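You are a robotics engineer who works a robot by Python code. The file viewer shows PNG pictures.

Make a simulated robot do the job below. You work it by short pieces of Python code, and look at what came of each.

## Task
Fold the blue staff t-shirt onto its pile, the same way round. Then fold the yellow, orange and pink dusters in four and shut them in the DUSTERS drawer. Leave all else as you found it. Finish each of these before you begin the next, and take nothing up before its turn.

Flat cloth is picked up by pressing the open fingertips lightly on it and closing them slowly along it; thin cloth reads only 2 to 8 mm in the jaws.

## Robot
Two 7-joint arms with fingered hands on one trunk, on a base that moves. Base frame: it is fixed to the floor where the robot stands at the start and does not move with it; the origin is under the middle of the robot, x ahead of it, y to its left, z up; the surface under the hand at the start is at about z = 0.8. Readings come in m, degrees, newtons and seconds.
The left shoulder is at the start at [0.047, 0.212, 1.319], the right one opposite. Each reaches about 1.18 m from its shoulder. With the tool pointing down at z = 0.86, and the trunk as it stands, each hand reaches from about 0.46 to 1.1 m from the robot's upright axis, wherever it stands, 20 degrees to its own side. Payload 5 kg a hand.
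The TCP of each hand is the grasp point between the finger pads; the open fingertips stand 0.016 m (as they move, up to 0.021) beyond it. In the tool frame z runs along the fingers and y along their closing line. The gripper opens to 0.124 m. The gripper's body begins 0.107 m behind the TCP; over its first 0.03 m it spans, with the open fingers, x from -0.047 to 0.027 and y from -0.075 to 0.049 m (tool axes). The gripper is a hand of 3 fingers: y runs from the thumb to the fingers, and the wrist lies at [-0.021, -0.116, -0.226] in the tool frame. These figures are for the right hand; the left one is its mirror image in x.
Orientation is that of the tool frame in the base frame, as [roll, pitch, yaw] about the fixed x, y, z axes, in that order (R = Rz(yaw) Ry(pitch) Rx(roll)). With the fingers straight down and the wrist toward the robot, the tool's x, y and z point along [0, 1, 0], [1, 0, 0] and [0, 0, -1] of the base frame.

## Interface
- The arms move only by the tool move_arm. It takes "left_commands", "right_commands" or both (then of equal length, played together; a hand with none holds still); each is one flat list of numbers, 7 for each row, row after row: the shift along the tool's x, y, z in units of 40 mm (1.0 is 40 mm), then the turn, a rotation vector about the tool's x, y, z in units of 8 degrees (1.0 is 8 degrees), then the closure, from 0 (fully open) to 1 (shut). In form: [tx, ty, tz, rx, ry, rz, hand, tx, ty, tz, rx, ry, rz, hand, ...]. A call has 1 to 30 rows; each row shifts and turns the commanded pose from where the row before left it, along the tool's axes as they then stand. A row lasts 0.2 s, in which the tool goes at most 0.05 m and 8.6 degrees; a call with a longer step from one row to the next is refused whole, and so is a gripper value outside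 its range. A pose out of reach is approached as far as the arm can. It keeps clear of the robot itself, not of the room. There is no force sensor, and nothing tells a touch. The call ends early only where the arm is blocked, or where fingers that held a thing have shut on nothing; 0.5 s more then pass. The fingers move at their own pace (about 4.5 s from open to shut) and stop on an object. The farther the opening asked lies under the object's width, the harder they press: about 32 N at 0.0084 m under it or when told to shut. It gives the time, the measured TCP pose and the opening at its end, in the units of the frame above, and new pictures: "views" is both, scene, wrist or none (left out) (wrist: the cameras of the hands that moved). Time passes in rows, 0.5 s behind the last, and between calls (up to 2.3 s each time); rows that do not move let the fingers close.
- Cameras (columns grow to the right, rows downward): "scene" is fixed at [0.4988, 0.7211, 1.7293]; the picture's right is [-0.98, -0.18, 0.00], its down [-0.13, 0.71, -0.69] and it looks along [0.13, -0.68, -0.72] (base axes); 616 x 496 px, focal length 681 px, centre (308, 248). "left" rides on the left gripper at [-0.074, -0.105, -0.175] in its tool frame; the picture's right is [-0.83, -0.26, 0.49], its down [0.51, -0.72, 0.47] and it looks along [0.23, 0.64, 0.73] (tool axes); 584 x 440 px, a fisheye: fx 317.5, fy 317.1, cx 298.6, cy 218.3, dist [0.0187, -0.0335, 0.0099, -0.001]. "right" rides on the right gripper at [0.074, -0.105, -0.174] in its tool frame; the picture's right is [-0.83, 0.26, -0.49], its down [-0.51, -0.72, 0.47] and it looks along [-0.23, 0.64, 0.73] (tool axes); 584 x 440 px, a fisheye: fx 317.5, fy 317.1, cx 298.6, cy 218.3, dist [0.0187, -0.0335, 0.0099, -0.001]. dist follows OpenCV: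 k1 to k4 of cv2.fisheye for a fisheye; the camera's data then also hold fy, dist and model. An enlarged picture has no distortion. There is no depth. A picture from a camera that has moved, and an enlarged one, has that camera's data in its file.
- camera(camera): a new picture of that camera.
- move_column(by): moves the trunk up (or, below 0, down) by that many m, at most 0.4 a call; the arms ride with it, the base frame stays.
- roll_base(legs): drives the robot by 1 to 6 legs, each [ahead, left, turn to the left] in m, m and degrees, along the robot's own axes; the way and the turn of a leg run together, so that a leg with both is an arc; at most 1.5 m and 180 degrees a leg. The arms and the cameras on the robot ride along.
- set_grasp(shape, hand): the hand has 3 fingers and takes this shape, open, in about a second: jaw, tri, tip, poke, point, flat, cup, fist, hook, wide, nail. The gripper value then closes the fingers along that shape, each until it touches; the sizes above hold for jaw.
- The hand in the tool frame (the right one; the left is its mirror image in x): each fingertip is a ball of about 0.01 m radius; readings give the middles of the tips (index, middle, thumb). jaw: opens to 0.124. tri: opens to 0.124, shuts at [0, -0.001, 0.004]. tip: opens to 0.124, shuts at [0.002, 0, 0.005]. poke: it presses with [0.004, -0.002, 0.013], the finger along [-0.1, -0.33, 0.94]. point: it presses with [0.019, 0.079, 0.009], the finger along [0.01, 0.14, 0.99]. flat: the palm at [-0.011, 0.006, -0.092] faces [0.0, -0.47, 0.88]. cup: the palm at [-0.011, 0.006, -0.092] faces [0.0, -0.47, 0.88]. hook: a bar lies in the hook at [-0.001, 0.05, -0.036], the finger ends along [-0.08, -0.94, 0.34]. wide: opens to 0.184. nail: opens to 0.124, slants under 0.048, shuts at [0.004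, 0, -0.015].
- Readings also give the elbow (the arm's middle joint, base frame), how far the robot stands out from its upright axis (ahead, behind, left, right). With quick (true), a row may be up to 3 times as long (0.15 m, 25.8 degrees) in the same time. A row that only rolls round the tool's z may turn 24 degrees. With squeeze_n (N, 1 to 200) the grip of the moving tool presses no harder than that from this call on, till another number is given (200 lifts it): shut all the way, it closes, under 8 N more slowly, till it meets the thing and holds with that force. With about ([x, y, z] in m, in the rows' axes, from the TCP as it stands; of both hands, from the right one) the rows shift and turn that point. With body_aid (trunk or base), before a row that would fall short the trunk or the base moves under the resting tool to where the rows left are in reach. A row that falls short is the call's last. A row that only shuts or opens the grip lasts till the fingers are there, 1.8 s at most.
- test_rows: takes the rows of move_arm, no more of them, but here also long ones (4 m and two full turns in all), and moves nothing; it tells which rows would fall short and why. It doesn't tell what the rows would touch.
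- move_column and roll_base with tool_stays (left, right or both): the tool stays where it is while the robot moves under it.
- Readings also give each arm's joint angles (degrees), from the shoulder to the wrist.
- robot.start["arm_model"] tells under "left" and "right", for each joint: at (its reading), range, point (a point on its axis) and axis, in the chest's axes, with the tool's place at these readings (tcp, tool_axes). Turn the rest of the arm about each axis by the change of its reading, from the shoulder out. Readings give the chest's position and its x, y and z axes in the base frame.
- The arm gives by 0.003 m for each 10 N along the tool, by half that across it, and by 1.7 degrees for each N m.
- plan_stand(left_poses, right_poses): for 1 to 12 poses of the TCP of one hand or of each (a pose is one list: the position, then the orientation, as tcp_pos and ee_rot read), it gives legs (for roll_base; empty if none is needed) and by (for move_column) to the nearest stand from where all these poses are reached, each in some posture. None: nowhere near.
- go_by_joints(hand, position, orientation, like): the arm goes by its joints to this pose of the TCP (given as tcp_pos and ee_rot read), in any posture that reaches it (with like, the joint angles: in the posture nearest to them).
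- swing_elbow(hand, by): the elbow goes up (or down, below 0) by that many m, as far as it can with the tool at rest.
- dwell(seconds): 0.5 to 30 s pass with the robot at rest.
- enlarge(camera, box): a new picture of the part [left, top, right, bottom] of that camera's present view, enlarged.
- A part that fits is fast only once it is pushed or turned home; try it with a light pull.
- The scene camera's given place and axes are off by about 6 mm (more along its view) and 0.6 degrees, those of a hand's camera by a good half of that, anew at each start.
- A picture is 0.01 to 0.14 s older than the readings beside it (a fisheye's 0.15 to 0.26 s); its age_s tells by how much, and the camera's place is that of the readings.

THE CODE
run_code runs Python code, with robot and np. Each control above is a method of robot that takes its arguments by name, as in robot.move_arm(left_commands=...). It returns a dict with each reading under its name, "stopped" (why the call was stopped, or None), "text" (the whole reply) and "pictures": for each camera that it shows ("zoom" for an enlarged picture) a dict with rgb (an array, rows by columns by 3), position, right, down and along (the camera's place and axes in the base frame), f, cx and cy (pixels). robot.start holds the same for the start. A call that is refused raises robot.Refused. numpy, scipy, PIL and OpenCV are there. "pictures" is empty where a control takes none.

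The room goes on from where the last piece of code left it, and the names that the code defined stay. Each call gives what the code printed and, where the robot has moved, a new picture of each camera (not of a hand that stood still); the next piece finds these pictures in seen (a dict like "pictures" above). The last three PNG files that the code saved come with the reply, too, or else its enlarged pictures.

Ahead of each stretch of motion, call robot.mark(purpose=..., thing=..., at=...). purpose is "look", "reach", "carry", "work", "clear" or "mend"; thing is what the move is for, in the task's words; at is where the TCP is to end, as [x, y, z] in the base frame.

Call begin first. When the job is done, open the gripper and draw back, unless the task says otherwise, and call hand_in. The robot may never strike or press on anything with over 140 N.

Request:
begin()

```text
The code runs in /workdir/runs/start0.
time_s: 0.0
left_tcp_pos: [0.6882, 0.2654, 0.9191]
left_ee_rot: [-179.8, 0.4, 90.2]
left_width: 0.1237
left_shape: jaw
left_fingertips: [[-0.0087, 0.071, 0.004], [0.0168, 0.0714, 0.0054], [0.0009, -0.072, 0.0018]]
left_joint angles: [36.9, 26.5, -10.0, 114.4, 21.3, -89.7, 19.4]
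left_elbow: [0.2141, 0.4189, 0.92]
right_tcp_pos: [0.4972, -0.3385, 1.0003]
right_ee_rot: [179.9, -0.1, 90.1]
right_width: 0.1237
right_shape: jaw
right_fingertips: [[0.0086, 0.0713, 0.0037], [-0.0167, 0.0722, 0.0051], [-0.0003, -0.0721, 0.002]]
right_joint angles: [15.9, 44.8, 8.7, 140.8, 39.4, -94.1, 28.6]
right_elbow: [0.0651, -0.5529, 0.9818]
trunk travel left (down, up): [-0.505, 0.059]
robot x, y, heading: [0.0003, -0.0011, -0.0]
stands out: [0.78, 0.26, 0.5, 0.65]
chest position: [0.0279, -0.0001, 1.325]
chest axes: [[0.9468, 0.0, -0.3218], [0.0, 1.0, 0.0], [0.3218, 0.0, 0.9468]]
at 0 s; pictures: scene, right, left
```

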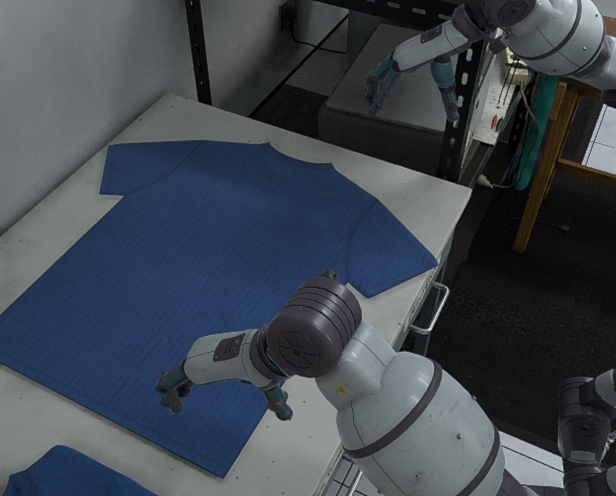

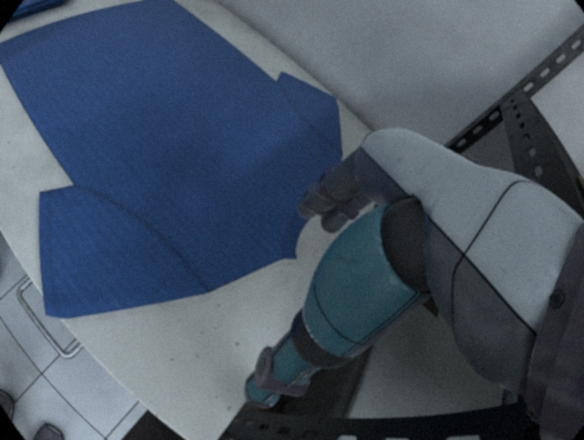

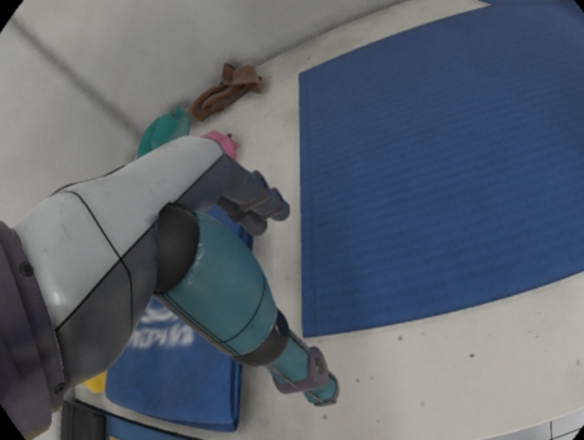

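```python
import numpy as np, cv2, json
from PIL import Image
s=robot.start
print(s.keys())
for k,v in s.items():
    if k not in('pictures','text'): print(k, v)
for k,p in s['pictures'].items():
    print(k,{a:b for a,b in p.items() if a!='rgb'})
    Image.fromarray(p['rgb']).resize((p['rgb'].shape[1]*2,p['rgb'].shape[0]*2),Image.LANCZOS).save(f'{k}0.png')
```

```text
dict_keys(['stopped', 'text', 'time_s', 'left_tcp_pos', 'left_ee_rot', 'left_width', 'left_shape', 'left_fingertips', 'left_joint angles', 'left_elbow', 'right_tcp_pos', 'right_ee_rot', 'right_width', 'right_shape', 'right_fingertips', 'right_joint angles', 'right_elbow', 'trunk travel left (down, up)', 'robot x, y, heading', 'stands out', 'chest position', 'chest axes', 'pictures', 'arm_model'])
stopped None
time_s 0.0
left_tcp_pos [0.6882, 0.2654, 0.9191]
left_ee_rot [-179.8, 0.4, 90.2]
left_width 0.1237
left_shape jaw
left_fingertips [[-0.0087, 0.071, 0.004], [0.0168, 0.0714, 0.0054], [0.0009, -0.072, 0.0018]]
left_joint angles [36.9, 26.5, -10.0, 114.4, 21.3, -89.7, 19.4]
left_elbow [0.2141, 0.4189, 0.92]
right_tcp_pos [0.4972, -0.3385, 1.0003]
right_ee_rot [179.9, -0.1, 90.1]
right_width 0.1237
right_shape jaw
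right_fingertips [[0.0086, 0.0713, 0.0037], [-0.0167, 0.0722, 0.0051], [-0.0003, -0.0721, 0.002]]
right_joint angles [15.9, 44.8, 8.7, 140.8, 39.4, -94.1, 28.6]
right_elbow [0.0651, -0.5529, 0.9818]
trunk travel left (down, up) [-0.505, 0.059]
robot x, y, heading [0.0003, -0.0011, -0.0]
stands out [0.78, 0.26, 0.5, 0.65]
chest position [0.0279, -0.0001, 1.325]
chest axes [[0.9468, 0.0, -0.3218], [0.0, 1.0, 0.0], [0.3218, 0.0, 0.9468]]
arm_model {'left': {'at': [36.89, 26.47, -9.96, 114.4, 21.32, -89.7, 19.42], 'range': [[-66.0, 170.0], [-23.0, 147.0], [-147.0, 147.0], [2.0, 144.0], [-164.0, 164.0], [-115.0, 115.0], [-172.0, 172.0]], 'point': [[0.02, 0.1279, 0.0], [0.02, 0.2117, 0.0], [0.0971, 0.2757, -0.1028], [0.307, 0.4194, -0.3235], [0.4129, 0.3857, -0.2291], [0.5743, 0.2881, 0.0045], [0.6197, 0.2879, -0.0265]], 'axis': [[0.0, -1.0, 0.0], [0.7998, 0.0, 0.6002], [-0.5373, -0.4458, 0.716], [0.1252, -0.8817, -0.455], [-0.5375, 0.3251, -0.778], [-0.1865, -0.9457, -0.2663], [-0.8252, 0.0036, 0.5649]], 'slides': [False, False, False, False, False, False, False], 'tcp': [0.756, 0.2655, -0.1721], 'tool_axes': [[-0.0014, 1.0, -0.0085], [0.9477, 0.004, 0.319], [0.3191, -0.0076, -0.9477]]}, 'right': {'at': [15.91, 44.8, 8.68, 140.83, 39.35, -94.08, 28.62], 'range': [[-66.0, 170.0], [-23.0, 147.0], [-147.0, 147.0], [2.0, 144.0], [-164.0, 164.0], [-115.0, 115.0], [-172.0, 172.0]], 'point': [[0.02, -0.128, 0.0], [0.02, -0.2117, 0.0], [0.0479, -0.3129, -0.0979], [0.1461, -0.5527, -0.3131], [0.2371, -0.504, -0.2101], [0.3667, -0.3603, 0.0196], [0.4122, -0.3602, -0.0113]], 'axis': [[0.0, -1.0, 0.0], [-0.9617, 0.0, -0.2741], [0.1945, -0.7046, -0.6824], [-0.3361, -0.7014, 0.6285], [0.4314, 0.4786, 0.7648], [0.271, -0.8773, 0.3961], [0.8276, 0.0023, -0.5612]], 'slides': [False, False, False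, False, False, False, False], 'tcp': [0.5491, -0.3384, -0.1564], 'tool_axes': [[-0.0025, 1.0, 0.0004], [0.9463, 0.0023, 0.3232], [0.3232, 0.0012, -0.9463]]}}
scene {'position': array([0.4988, 0.7211, 1.7293]), 'right': array([-0.9828, -0.1846,  0.    ]), 'down': array([-0.1332,  0.7093, -0.6922]), 'along': array([ 0.1278, -0.6803, -0.7217]), 'f': 681.4, 'cx': 308.0, 'cy': 248.0, 'age_s': 0.035}
right {'position': array([ 0.3921, -0.2661,  1.1738]), 'right': array([ 0.2648, -0.8294,  0.4918]), 'down': array([-0.7194, -0.5096, -0.4719]), 'along': array([ 0.6421, -0.2288, -0.7316]), 'f': 317.5, 'cx': 298.6, 'cy': 218.3, 'fy': 317.1, 'dist': array([ 0.0187, -0.0335,  0.0099, -0.001 ]), 'model': 'fisheye', 'age_s': 0.229}
left {'position': array([0.5839, 0.1923, 1.0949]), 'right': array([-0.259 , -0.8356, -0.4845]), 'down': array([-0.7264,  0.4991, -0.4725]), 'along': array([ 0.6367,  0.2296, -0.7362]), 'f': 317.5, 'cx': 298.6, 'cy': 218.3, 'fy': 317.1, 'dist': array([ 0.0187, -0.0335,  0.0099, -0.001 ]), 'model': 'fisheye', 'age_s': 0.232}
at 0 s; pictures: scene0.png, right0.png, left0.png
```

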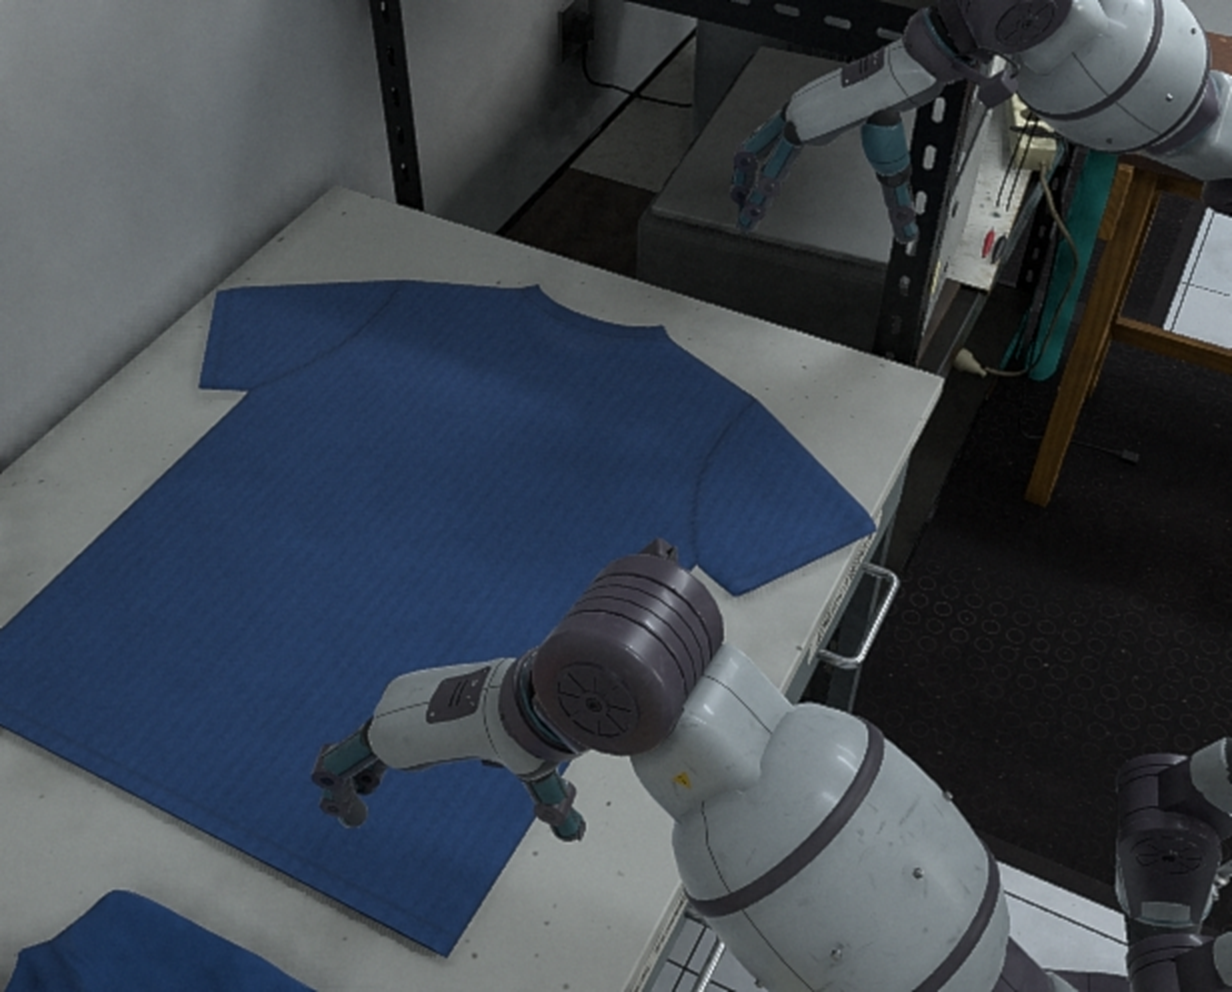

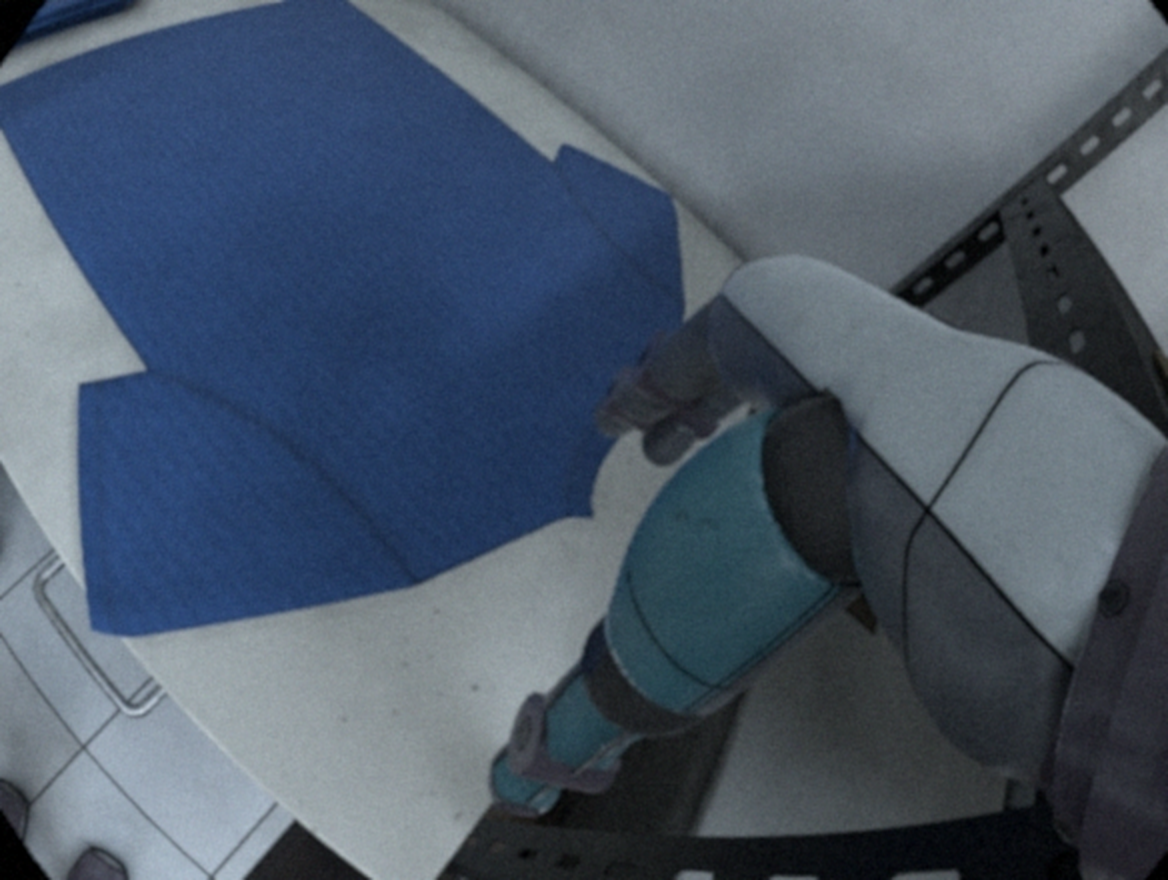

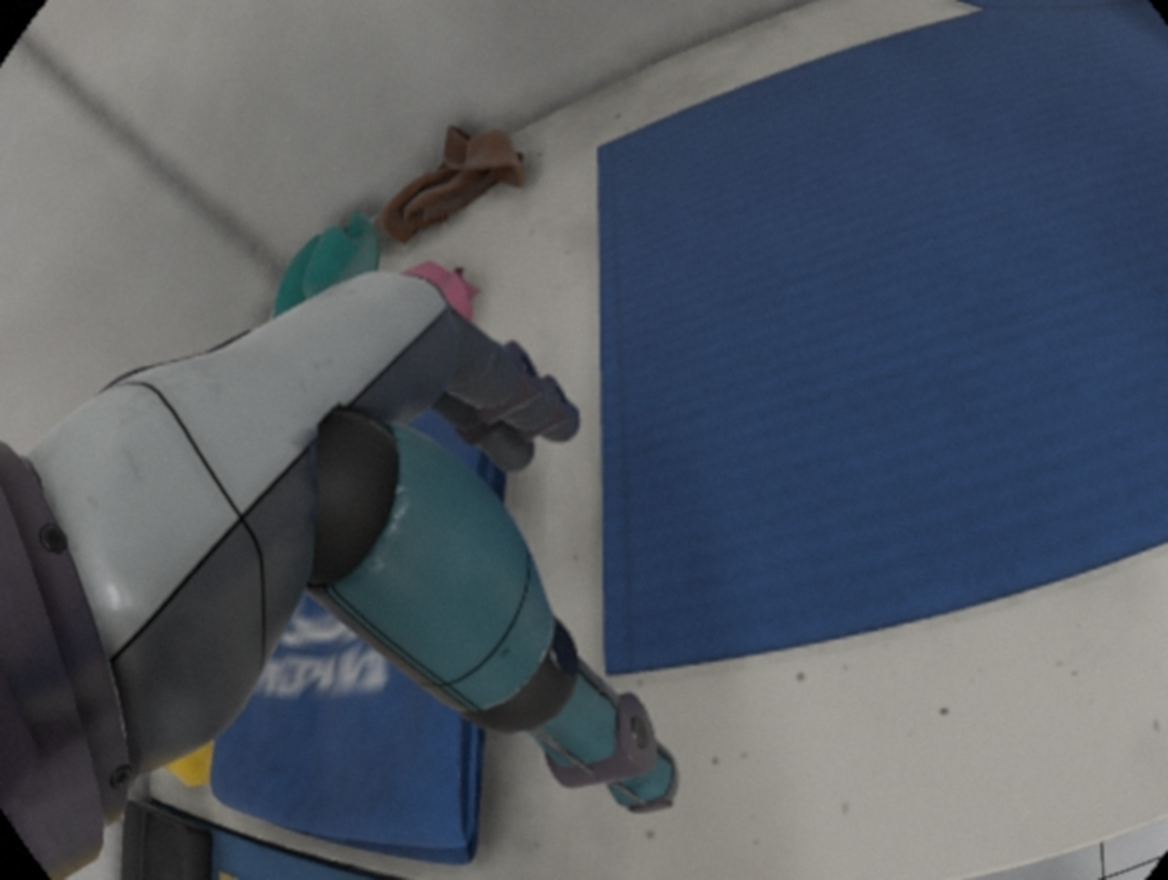

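```python
from scipy.spatial.transform import Rotation as Rot
def proj(p,P):
    P=np.asarray(P,float); d=P-np.asarray(p['position'])
    x=d@np.asarray(p['right']); y=d@np.asarray(p['down']); z=d@np.asarray(p['along'])
    if p.get('model')=='fisheye':
        r=np.hypot(x,y); th=np.arctan2(r,z); k=p['dist']
        td=th*(1+k[0]*th**2+k[1]*th**4+k[2]*th**6+k[3]*th**8)
        s_=td/np.maximum(r,1e-9)
        u=p['f']*x*s_+p['cx']; v=p.get('fy',p['f'])*y*s_+p['cy']
        bad=th>1.35
    else:
        u=p['f']*x/z+p['cx']; v=p['f']*y/z+p['cy']; bad=z<=0
    u=np.where(bad,-1e4,u); v=np.where(bad,-1e4,v)
    return np.stack([u,v],-1)
def ray(p,u,v):
    if p.get('model')=='fisheye':
        a=(u-p['cx'])/p['f']; b=(v-p['cy'])/p.get('fy',p['f']); td=np.hypot(a,b); th=td; k=p['dist']
        for i in range(30):
            th=th-(th*(1+k[0]*th**2+k[1]*th**4+k[2]*th**6+k[3]*th**8)-td)/(1+3*k[0]*th**2+5*k[1]*th**4+7*k[2]*th**6+9*k[3]*th**8)
        c=np.array([a/td*np.sin(th),b/td*np.sin(th),np.cos(th)])
    else:
        c=np.array([(u-p['cx'])/p['f'],(v-p['cy'])/p['f'],1.])
    d=c[0]*np.asarray(p['right'])+c[1]*np.asarray(p['down'])+c[2]*np.asarray(p['along'])
    return d/np.linalg.norm(d)
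def hit(p,u,v,z=0.8):
    d=ray(p,u,v); o=np.asarray(p['position']); return o+d*(z-o[2])/d[2]
def tri(obs):
    A=np.zeros((3,3));b=np.zeros(3)
    for p,u,v in obs:
        d=ray(p,u,v);M=np.eye(3)-np.outer(d,d);A+=M;b+=M@np.asarray(p['position'])
    X=np.linalg.solve(A,b)
    return X,[np.linalg.norm(np.cross(X-np.asarray(p['position']),ray(p,u,v))) for p,u,v in obs]
def ortho(p,xr=(0.3,1.4),yr=(-0.6,1.1),z=0.8,ppm=700,grid=0.1,name=None,gain=1.0):
    # up = +x, left = +y
    H=int((xr[1]-xr[0])*ppm);W=int((yr[1]-yr[0])*ppm)
    X=xr[1]-np.arange(H)/ppm;Y=yr[1]-np.arange(W)/ppm
    XX,YY=np.meshgrid(X,Y,indexing='ij')
    uv=proj(p,np.stack([XX,YY,np.full_like(XX,z)],-1)).astype(np.float32)
    im=cv2.remap(p['rgb'],uv[...,0],uv[...,1],cv2.INTER_CUBIC)
    im=np.clip(im.astype(float)*gain,0,255).astype(np.uint8)
    if grid:
        ov=im.copy()
        for x in np.arange(np.ceil(xr[0]/grid-1e-6)*grid,xr[1],grid):
            r=int(round((xr[1]-x)*ppm));cv2.line(ov,(0,r),(W,r),(255,255,0),1);cv2.putText(im,f'{x:.2f}',(2,r-2),0,0.45,(255,255,0),1);cv2.putText(ov,f'{x:.2f}',(2,r-2),0,0.45,(255,255,0),1)
        for y in np.arange(np.ceil(yr[0]/grid-1e-6)*grid,yr[1],grid):
            c=int(round((yr[1]-y)*ppm));cv2.line(ov,(c,0),(c,H),(255,255,0),1);cv2.putText(im,f'{y:.2f}',(c+2,12),0,0.45,(255,255,0),1);cv2.putText(ov,f'{y:.2f}',(c+2,12),0,0.45,(255,255,0),1)
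        im=cv2.addWeighted(im,0.7,ov,0.3,0)
    if name: Image.fromarray(im).save(name)
    return im
P0=s['pictures']
for k in P0: ortho(P0[k],name=f'o_{k}.png',gain=1.3)
```

```text
at 0 s; pictures: o_scene.png, o_right.png, o_left.png
```

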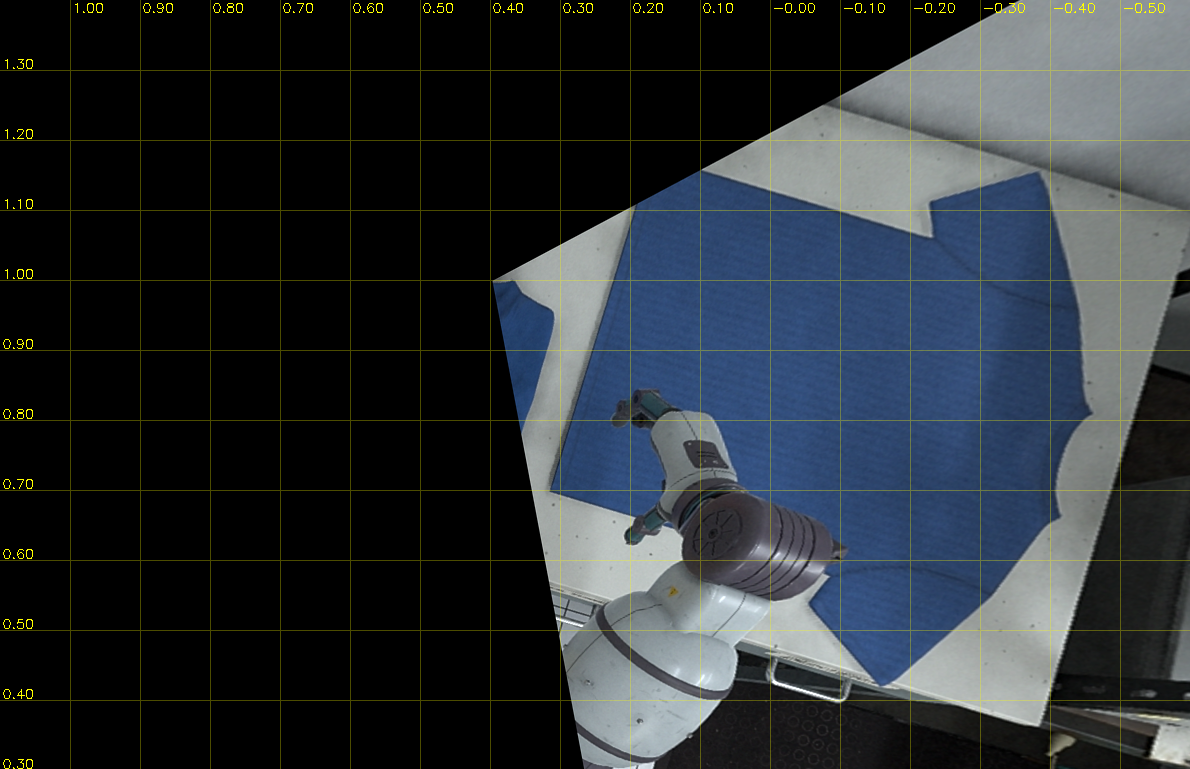

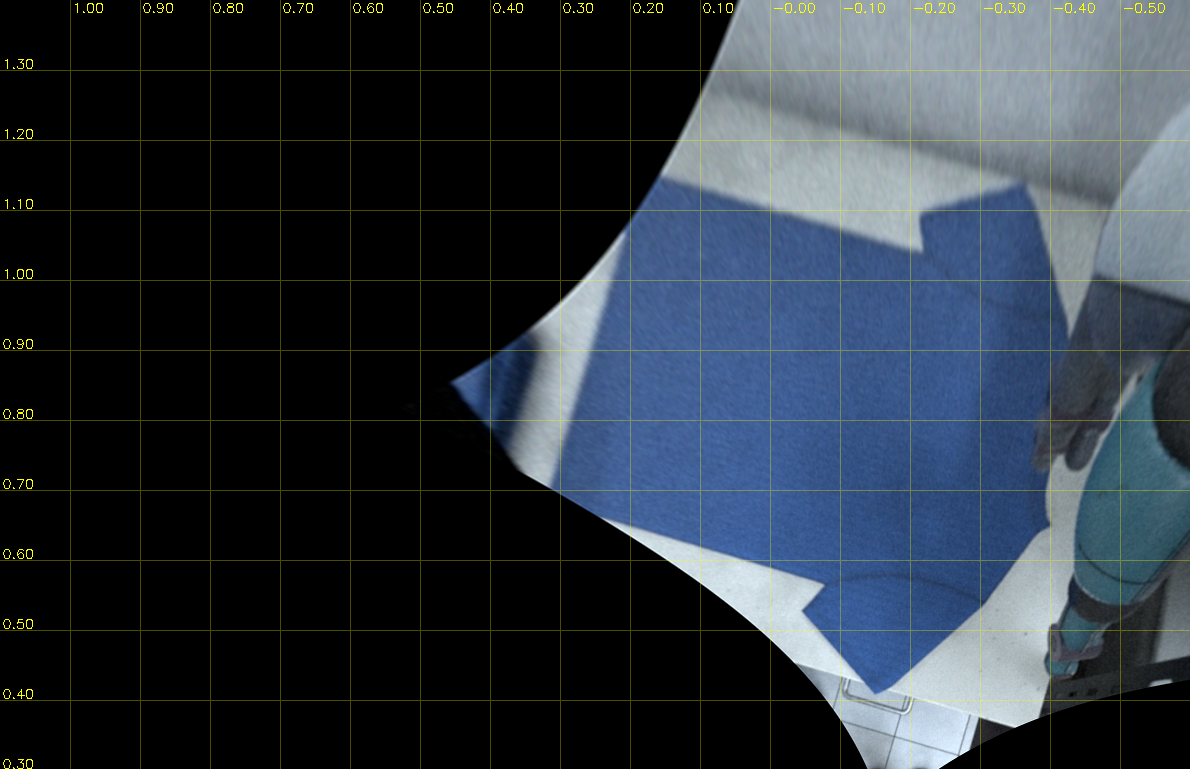

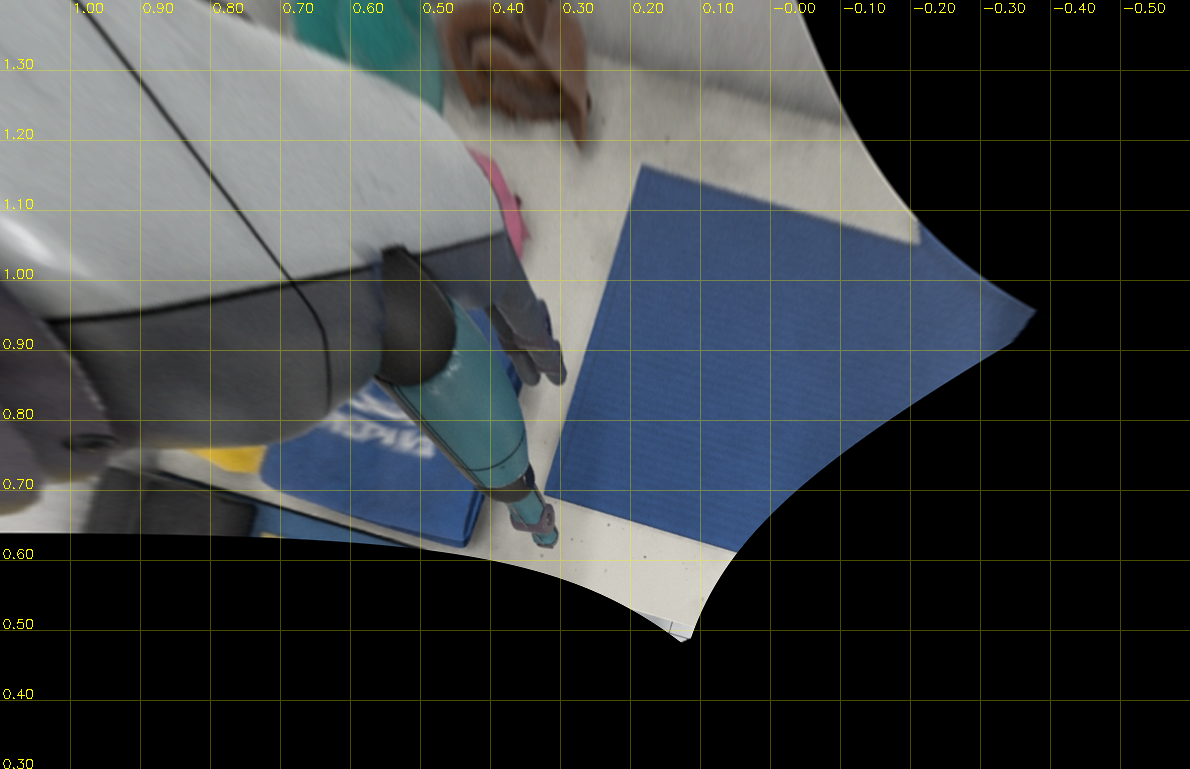

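```python
Z={}
def zoom(cam,box,name,gain=1.0):
    r=robot.enlarge(camera=cam,box=box); p=r['pictures']['zoom']; Z[name]=p
    Image.fromarray(np.clip(p['rgb'].astype(float)*gain,0,255).astype(np.uint8)).save(name+'.png'); print(name,p['rgb'].shape,{a:b for a,b in p.items() if a!='rgb'})
    return p
zoom('left',[40,260,290,440],'z1',1.3)
zoom('scene',[0,380,160,496],'z2',1.5)
zoom('scene',[370,240,490,360],'z3',1.5)
```

```text
z1 (584, 584, 3) {'position': array([0.5839, 0.1923, 1.0949]), 'right': array([-0.259 , -0.8356, -0.4845]), 'down': array([-0.7264,  0.4991, -0.4725]), 'along': array([ 0.6367,  0.2296, -0.7362]), 'f': 414.8, 'cx': 595.1, 'cy': 8.9, 'age_s': 0.232}
z2 (496, 616, 3) {'position': array([0.4988, 0.7211, 1.7293]), 'right': array([-0.9828, -0.1846,  0.    ]), 'down': array([-0.1332,  0.7093, -0.6922]), 'along': array([ 0.1278, -0.6803, -0.7217]), 'f': 2623.3, 'cx': 1185.8, 'cy': -458.8, 'age_s': 0.035}
z3 (496, 616, 3) {'position': array([0.4988, 0.7211, 1.7293]), 'right': array([-0.9828, -0.1846,  0.    ]), 'down': array([-0.1332,  0.7093, -0.6922]), 'along': array([ 0.1278, -0.6803, -0.7217]), 'f': 2816.3, 'cx': -196.3, 'cy': 33.1, 'age_s': 0.035}
at 0 s; pictures: z1.png, z2.png, z3.png
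```

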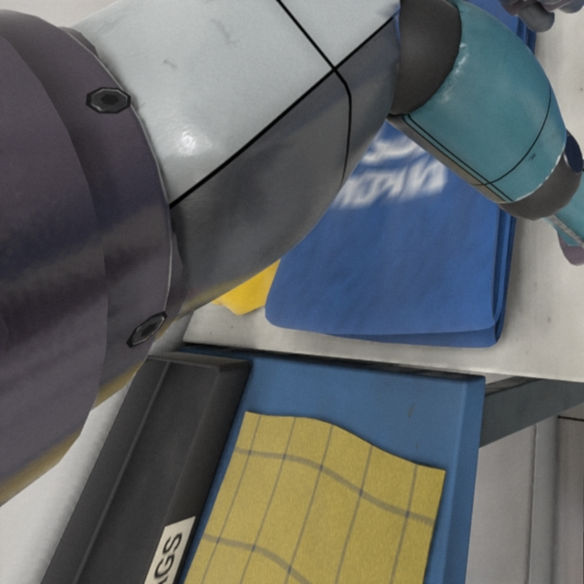

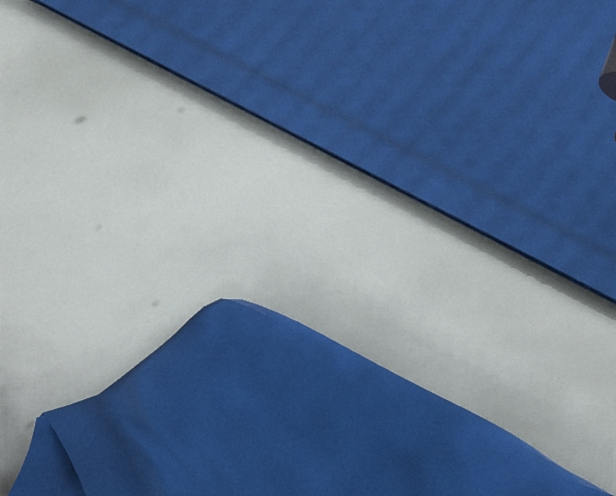

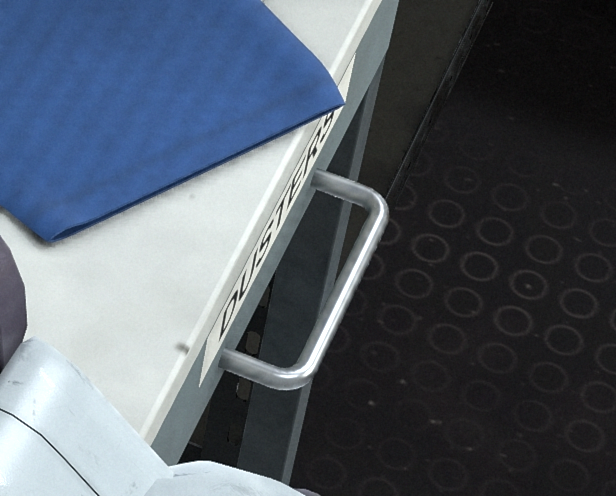

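```python
zoom('left',[0,300,200,440],'z1',1.3)
zoom('left',[130,40,310,200],'z2',1.3)
zoom('left',[300,330,584,440],'z3',1.3)
```

```text
z1 (584, 584, 3) {'position': array([0.5839, 0.1923, 1.0949]), 'right': array([-0.259 , -0.8356, -0.4845]), 'down': array([-0.7264,  0.4991, -0.4725]), 'along': array([ 0.6367,  0.2296, -0.7362]), 'f': 311.9, 'cx': 668.7, 'cy': -85.1, 'age_s': 0.232}
z2 (584, 584, 3) {'position': array([0.5839, 0.1923, 1.0949]), 'right': array([-0.259 , -0.8356, -0.4845]), 'down': array([-0.7264,  0.4991, -0.4725]), 'along': array([ 0.6367,  0.2296, -0.7362]), 'f': 823.7, 'cx': 550.7, 'cy': 607.3, 'age_s': 0.232}
z3 (584, 584, 3) {'position': array([0.5839, 0.1923, 1.0949]), 'right': array([-0.259 , -0.8356, -0.4845]), 'down': array([-0.7264,  0.4991, -0.4725]), 'along': array([ 0.6367,  0.2296, -0.7362]), 'f': 272.9, 'cx': -1.4, 'cy': -1.4, 'age_s': 0.232}
at 0 s; pictures: z1.png, z2.png, z3.png
```

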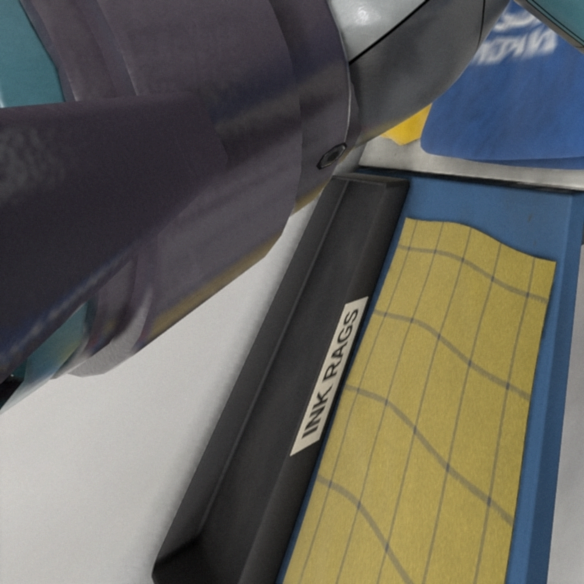

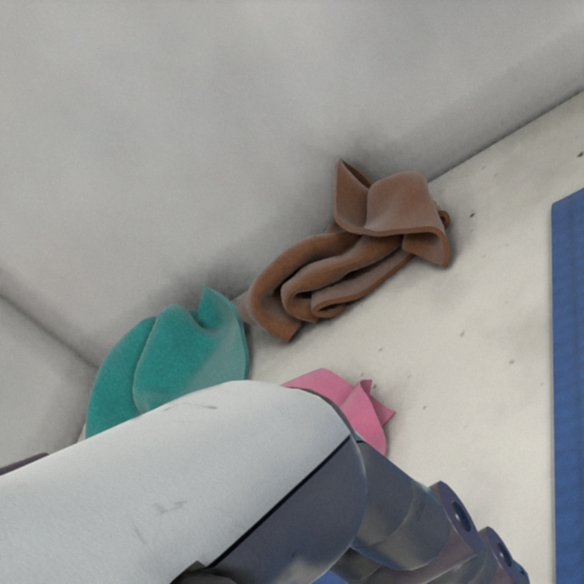

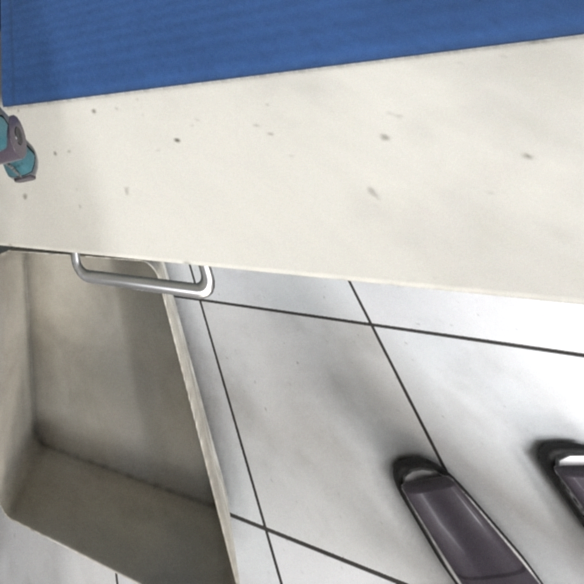

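```python
zoom('right',[0,0,140,100],'z4',1.5)
zoom('right',[0,100,140,440],'z5',1.3)
zoom('right',[360,0,584,240],'z6',1.3)
```

```text
z4 (584, 584, 3) {'position': array([ 0.3921, -0.2661,  1.1738]), 'right': array([ 0.2648, -0.8294,  0.4918]), 'down': array([-0.7194, -0.5096, -0.4719]), 'along': array([ 0.6421, -0.2288, -0.7316]), 'f': 340.4, 'cx': 729.8, 'cy': 729.8, 'age_s': 0.229}
z5 (584, 584, 3) {'position': array([ 0.3921, -0.2661,  1.1738]), 'right': array([ 0.2648, -0.8294,  0.4918]), 'down': array([-0.7194, -0.5096, -0.4719]), 'along': array([ 0.6421, -0.2288, -0.7316]), 'f': 212.9, 'cx': 456.4, 'cy': 127.2, 'age_s': 0.229}
z6 (584, 584, 3) {'position': array([ 0.3921, -0.2661,  1.1738]), 'right': array([ 0.2648, -0.8294,  0.4918]), 'down': array([-0.7194, -0.5096, -0.4719]), 'along': array([ 0.6421, -0.2288, -0.7316]), 'f': 260.6, 'cx': 24.9, 'cy': 558.7, 'age_s': 0.229}
at 0 s; pictures: z4.png, z5.png, z6.png
```

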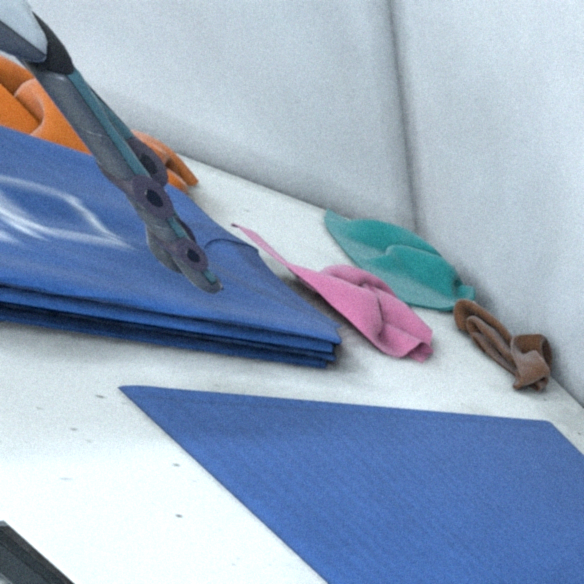

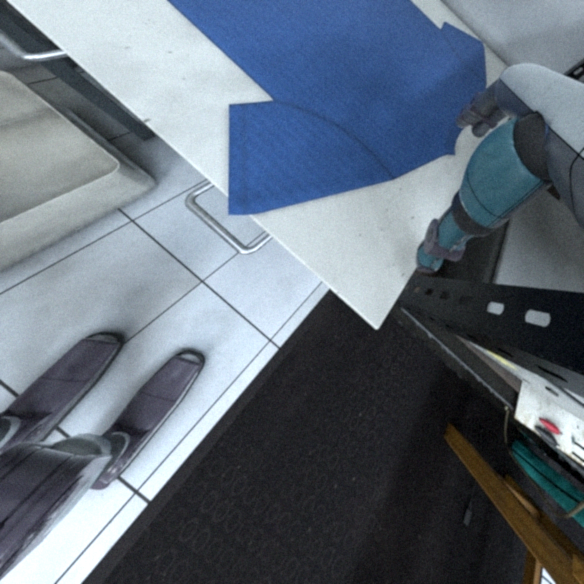

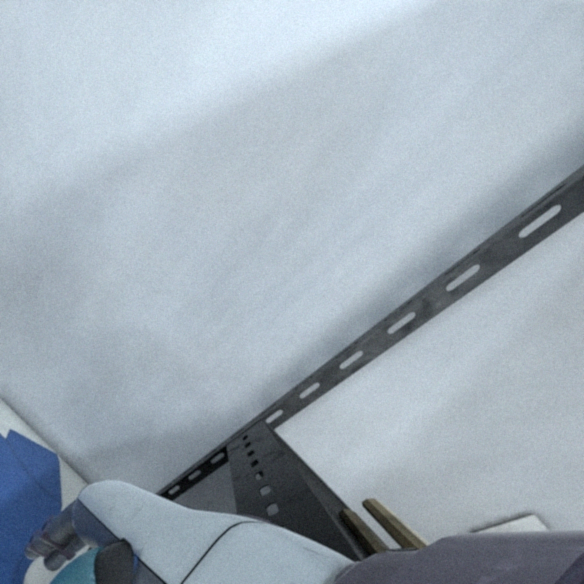

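```python
zoom('right',[0,0,60,60],'z7',1.3)
zoom('right',[0,0,200,200],'z8',1.3)
zoom('left',[0,380,140,440],'z9',1.3)
```

```text
z7 (584, 584, 3) {'position': array([ 0.3921, -0.2661,  1.1738]), 'right': array([ 0.2648, -0.8294,  0.4918]), 'down': array([-0.7194, -0.5096, -0.4719]), 'along': array([ 0.6421, -0.2288, -0.7316]), 'f': 405.2, 'cx': 868.7, 'cy': 868.7, 'age_s': 0.229}
z8 (584, 584, 3) {'position': array([ 0.3921, -0.2661,  1.1738]), 'right': array([ 0.2648, -0.8294,  0.4918]), 'down': array([-0.7194, -0.5096, -0.4719]), 'along': array([ 0.6421, -0.2288, -0.7316]), 'f': 280.1, 'cx': 600.5, 'cy': 600.5, 'age_s': 0.229}
z9 (584, 584, 3) {'position': array([0.5839, 0.1923, 1.0949]), 'right': array([-0.259 , -0.8356, -0.4845]), 'down': array([-0.7264,  0.4991, -0.4725]), 'along': array([ 0.6367,  0.2296, -0.7362]), 'f': 379.2, 'cx': 813.0, 'cy': -229.4, 'age_s': 0.232}
at 0 s; pictures: z7.png, z8.png, z9.png
```

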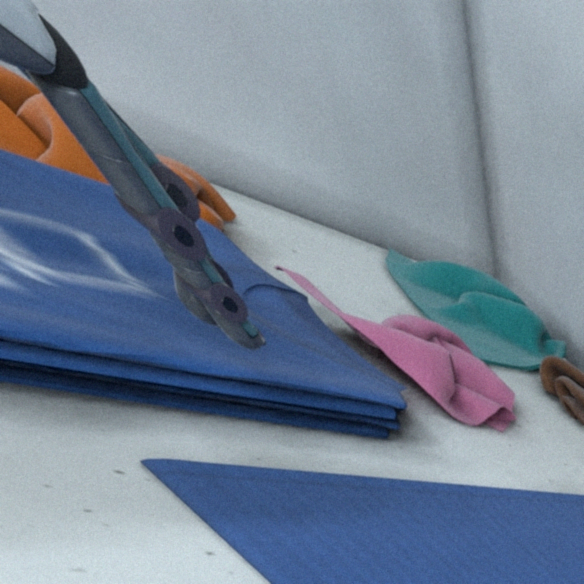

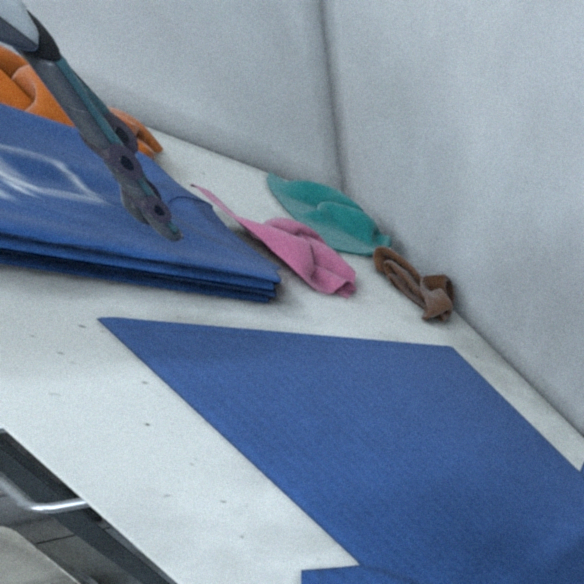

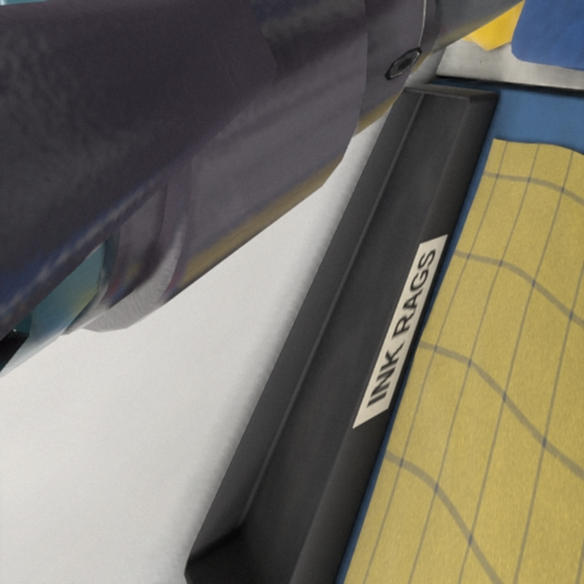

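```python
S,Rr,L=P0['scene'],P0['right'],P0['left']
def h2(u): return (u-0.5)/2
pts={
'near sleeve top':[(S,875,528),(Rr,93,629)],
'near sleeve bot':[(S,736,596),(Rr,79,383)],
'near armpit':[(S,695,566),(Rr,148,371)],
'near neck':[(S,663,325),(Rr,592,517)],
'far armpit':[(S,247,390),(Rr,554,163),(L,985,11)],
'far sleeve bot':[(S,199,386),(Rr,564,143)],
'hem near':[(S,446,956),(L,607,673)],
}
for k,o in pts.items():
    X,e=tri([(p,h2(u),h2(v)) for p,u,v in o]);print(k,X.round(4),np.round(e,4))
print(tri([(L,h2(607),h2(673)),(Z['z7'],141,460)]))
print(tri([(L,h2(598),h2(148)),(Z['z8'],452,346)]))
```

```text
near sleeve top [ 0.4155 -0.1528  0.8062] [0.0061 0.0061]
near sleeve bot [ 0.5319 -0.0481  0.8054] [0.0052 0.0052]
near armpit [ 0.5718 -0.0797  0.7997] [0.0064 0.0064]
near neck [ 0.6555 -0.4037  0.8028] [0.0069 0.0069]
far armpit [ 1.0564 -0.2233  0.7967] [0.01   0.0063 0.0039]
far sleeve bot [ 1.1033 -0.2173  0.8033] [0.0076 0.0076]
hem near [0.6946 0.319  0.8088] [0.0026 0.0026]
(array([0.69412618, 0.32689769, 0.79321122]), [np.float64(0.0036022544771238387), np.float64(0.003602254477123667)])
(array([1.16358153, 0.18366064, 0.79845785]), [np.float64(0.0008758666255022653), np.float64(0.0008758666255022794)])
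at 0 s; pictures: none, as the robot has not moved
```

```python
a=hit(S,471,189);b=hit(S,313,495);print(a,b,np.degrees(np.arctan2(-(b-a)[0],(b-a)[1])))
a=hit(S,471,189);b=hit(S,167,93);print(a,b,np.degrees(np.arctan2((b-a)[1],(b-a)[0])))
ANG=np.radians(-16.0)
RT=Rot.from_euler('z',ANG).as_matrix()
def W(u,v=None,z=None):
    p=np.array([u,v,z],float) if v is not None else np.asarray(u,float)
    return p@RT.T
def T(P): return np.asarray(P,float)@RT
def hitT(p,u,v,z=0.8): return T(hit(p,u,v,z))
def orthoT(ps,ur=(0.3,1.3),vr=(-0.4,1.2),z=0.8,ppm=700,grid=0.1,name=None,gain=1.0,marks=None):
    if isinstance(ps,dict): ps=[ps]
    H=int(round((ur[1]-ur[0])*ppm));Wd=int(round((vr[1]-vr[0])*ppm))
    X=ur[1]-np.arange(H)/ppm;Y=vr[1]-np.arange(Wd)/ppm
    XX,YY=np.meshgrid(X,Y,indexing='ij')
    Pw=W(np.stack([XX,YY,np.full_like(XX,z)],-1))
    im=np.zeros((H,Wd,3),np.uint8)
    for p in ps[::-1]:
        uv=proj(p,Pw).astype(np.float32)
        i=cv2.remap(p['rgb'],uv[...,0],uv[...,1],cv2.INTER_CUBIC)
        m=(uv[...,0]>=0)&(uv[...,1]>=0)&(uv[...,0]<=p['rgb'].shape[1]-1)&(uv[...,1]<=p['rgb'].shape[0]-1)
        im[m]=i[m]
    im=np.clip(im.astype(float)*gain,0,255).astype(np.uint8)
    if grid:
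        ov=im.copy()
        xs=np.arange(np.ceil(ur[0]/grid-1e-6)*grid,ur[1],grid); ys=np.arange(np.ceil(vr[0]/grid-1e-6)*grid,vr[1],grid)
        for x in xs:
            r=int(round((ur[1]-x)*ppm));cv2.line(ov,(0,r),(Wd,r),(255,0,0),1)
        for y in ys:
            c=int(round((vr[1]-y)*ppm));cv2.line(ov,(c,0),(c,H),(255,0,0),1)
        im=cv2.addWeighted(im,0.72,ov,0.28,0)
        for x in xs: cv2.putText(im,f'{x:.2f}',(2,int(round((ur[1]-x)*ppm))-2),0,0.45,(255,40,40),1)
        for y in ys: cv2.putText(im,f'{y:.2f}',(int(round((vr[1]-y)*ppm))+2,12),0,0.45,(255,40,40),1)
    if marks:
        for m in marks: cv2.circle(im,(int(round((vr[1]-m[1])*ppm)),int(round((ur[1]-m[0])*ppm))),4,(0,255,0),1)
    if name: Image.fromarray(im).save(name)
    return im
orthoT([S,Z['z8']],name='a.png',gain=1.3)
orthoT([Z['z1'],Z['z2'],L,Z['z3']],ur=(-0.2,1.3),vr=(-0.2,1.3),name='b.png',gain=1.2)
orthoT([Z['z3'],Z['z5']],ur=(-0.4,1.0),vr=(-0.8,1.0),z=0.0,ppm=600,name='c.png')
```

```text
[ 0.36431874 -0.38248416  0.8       ] [0.56788479 0.31546559 0.8       ] -16.26000563897341
[ 0.36431874 -0.38248416  0.8       ] [ 1.09413083 -0.60216611  0.8       ] -16.752407415229264
at 0 s; pictures: a.png, b.png, c.png
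```

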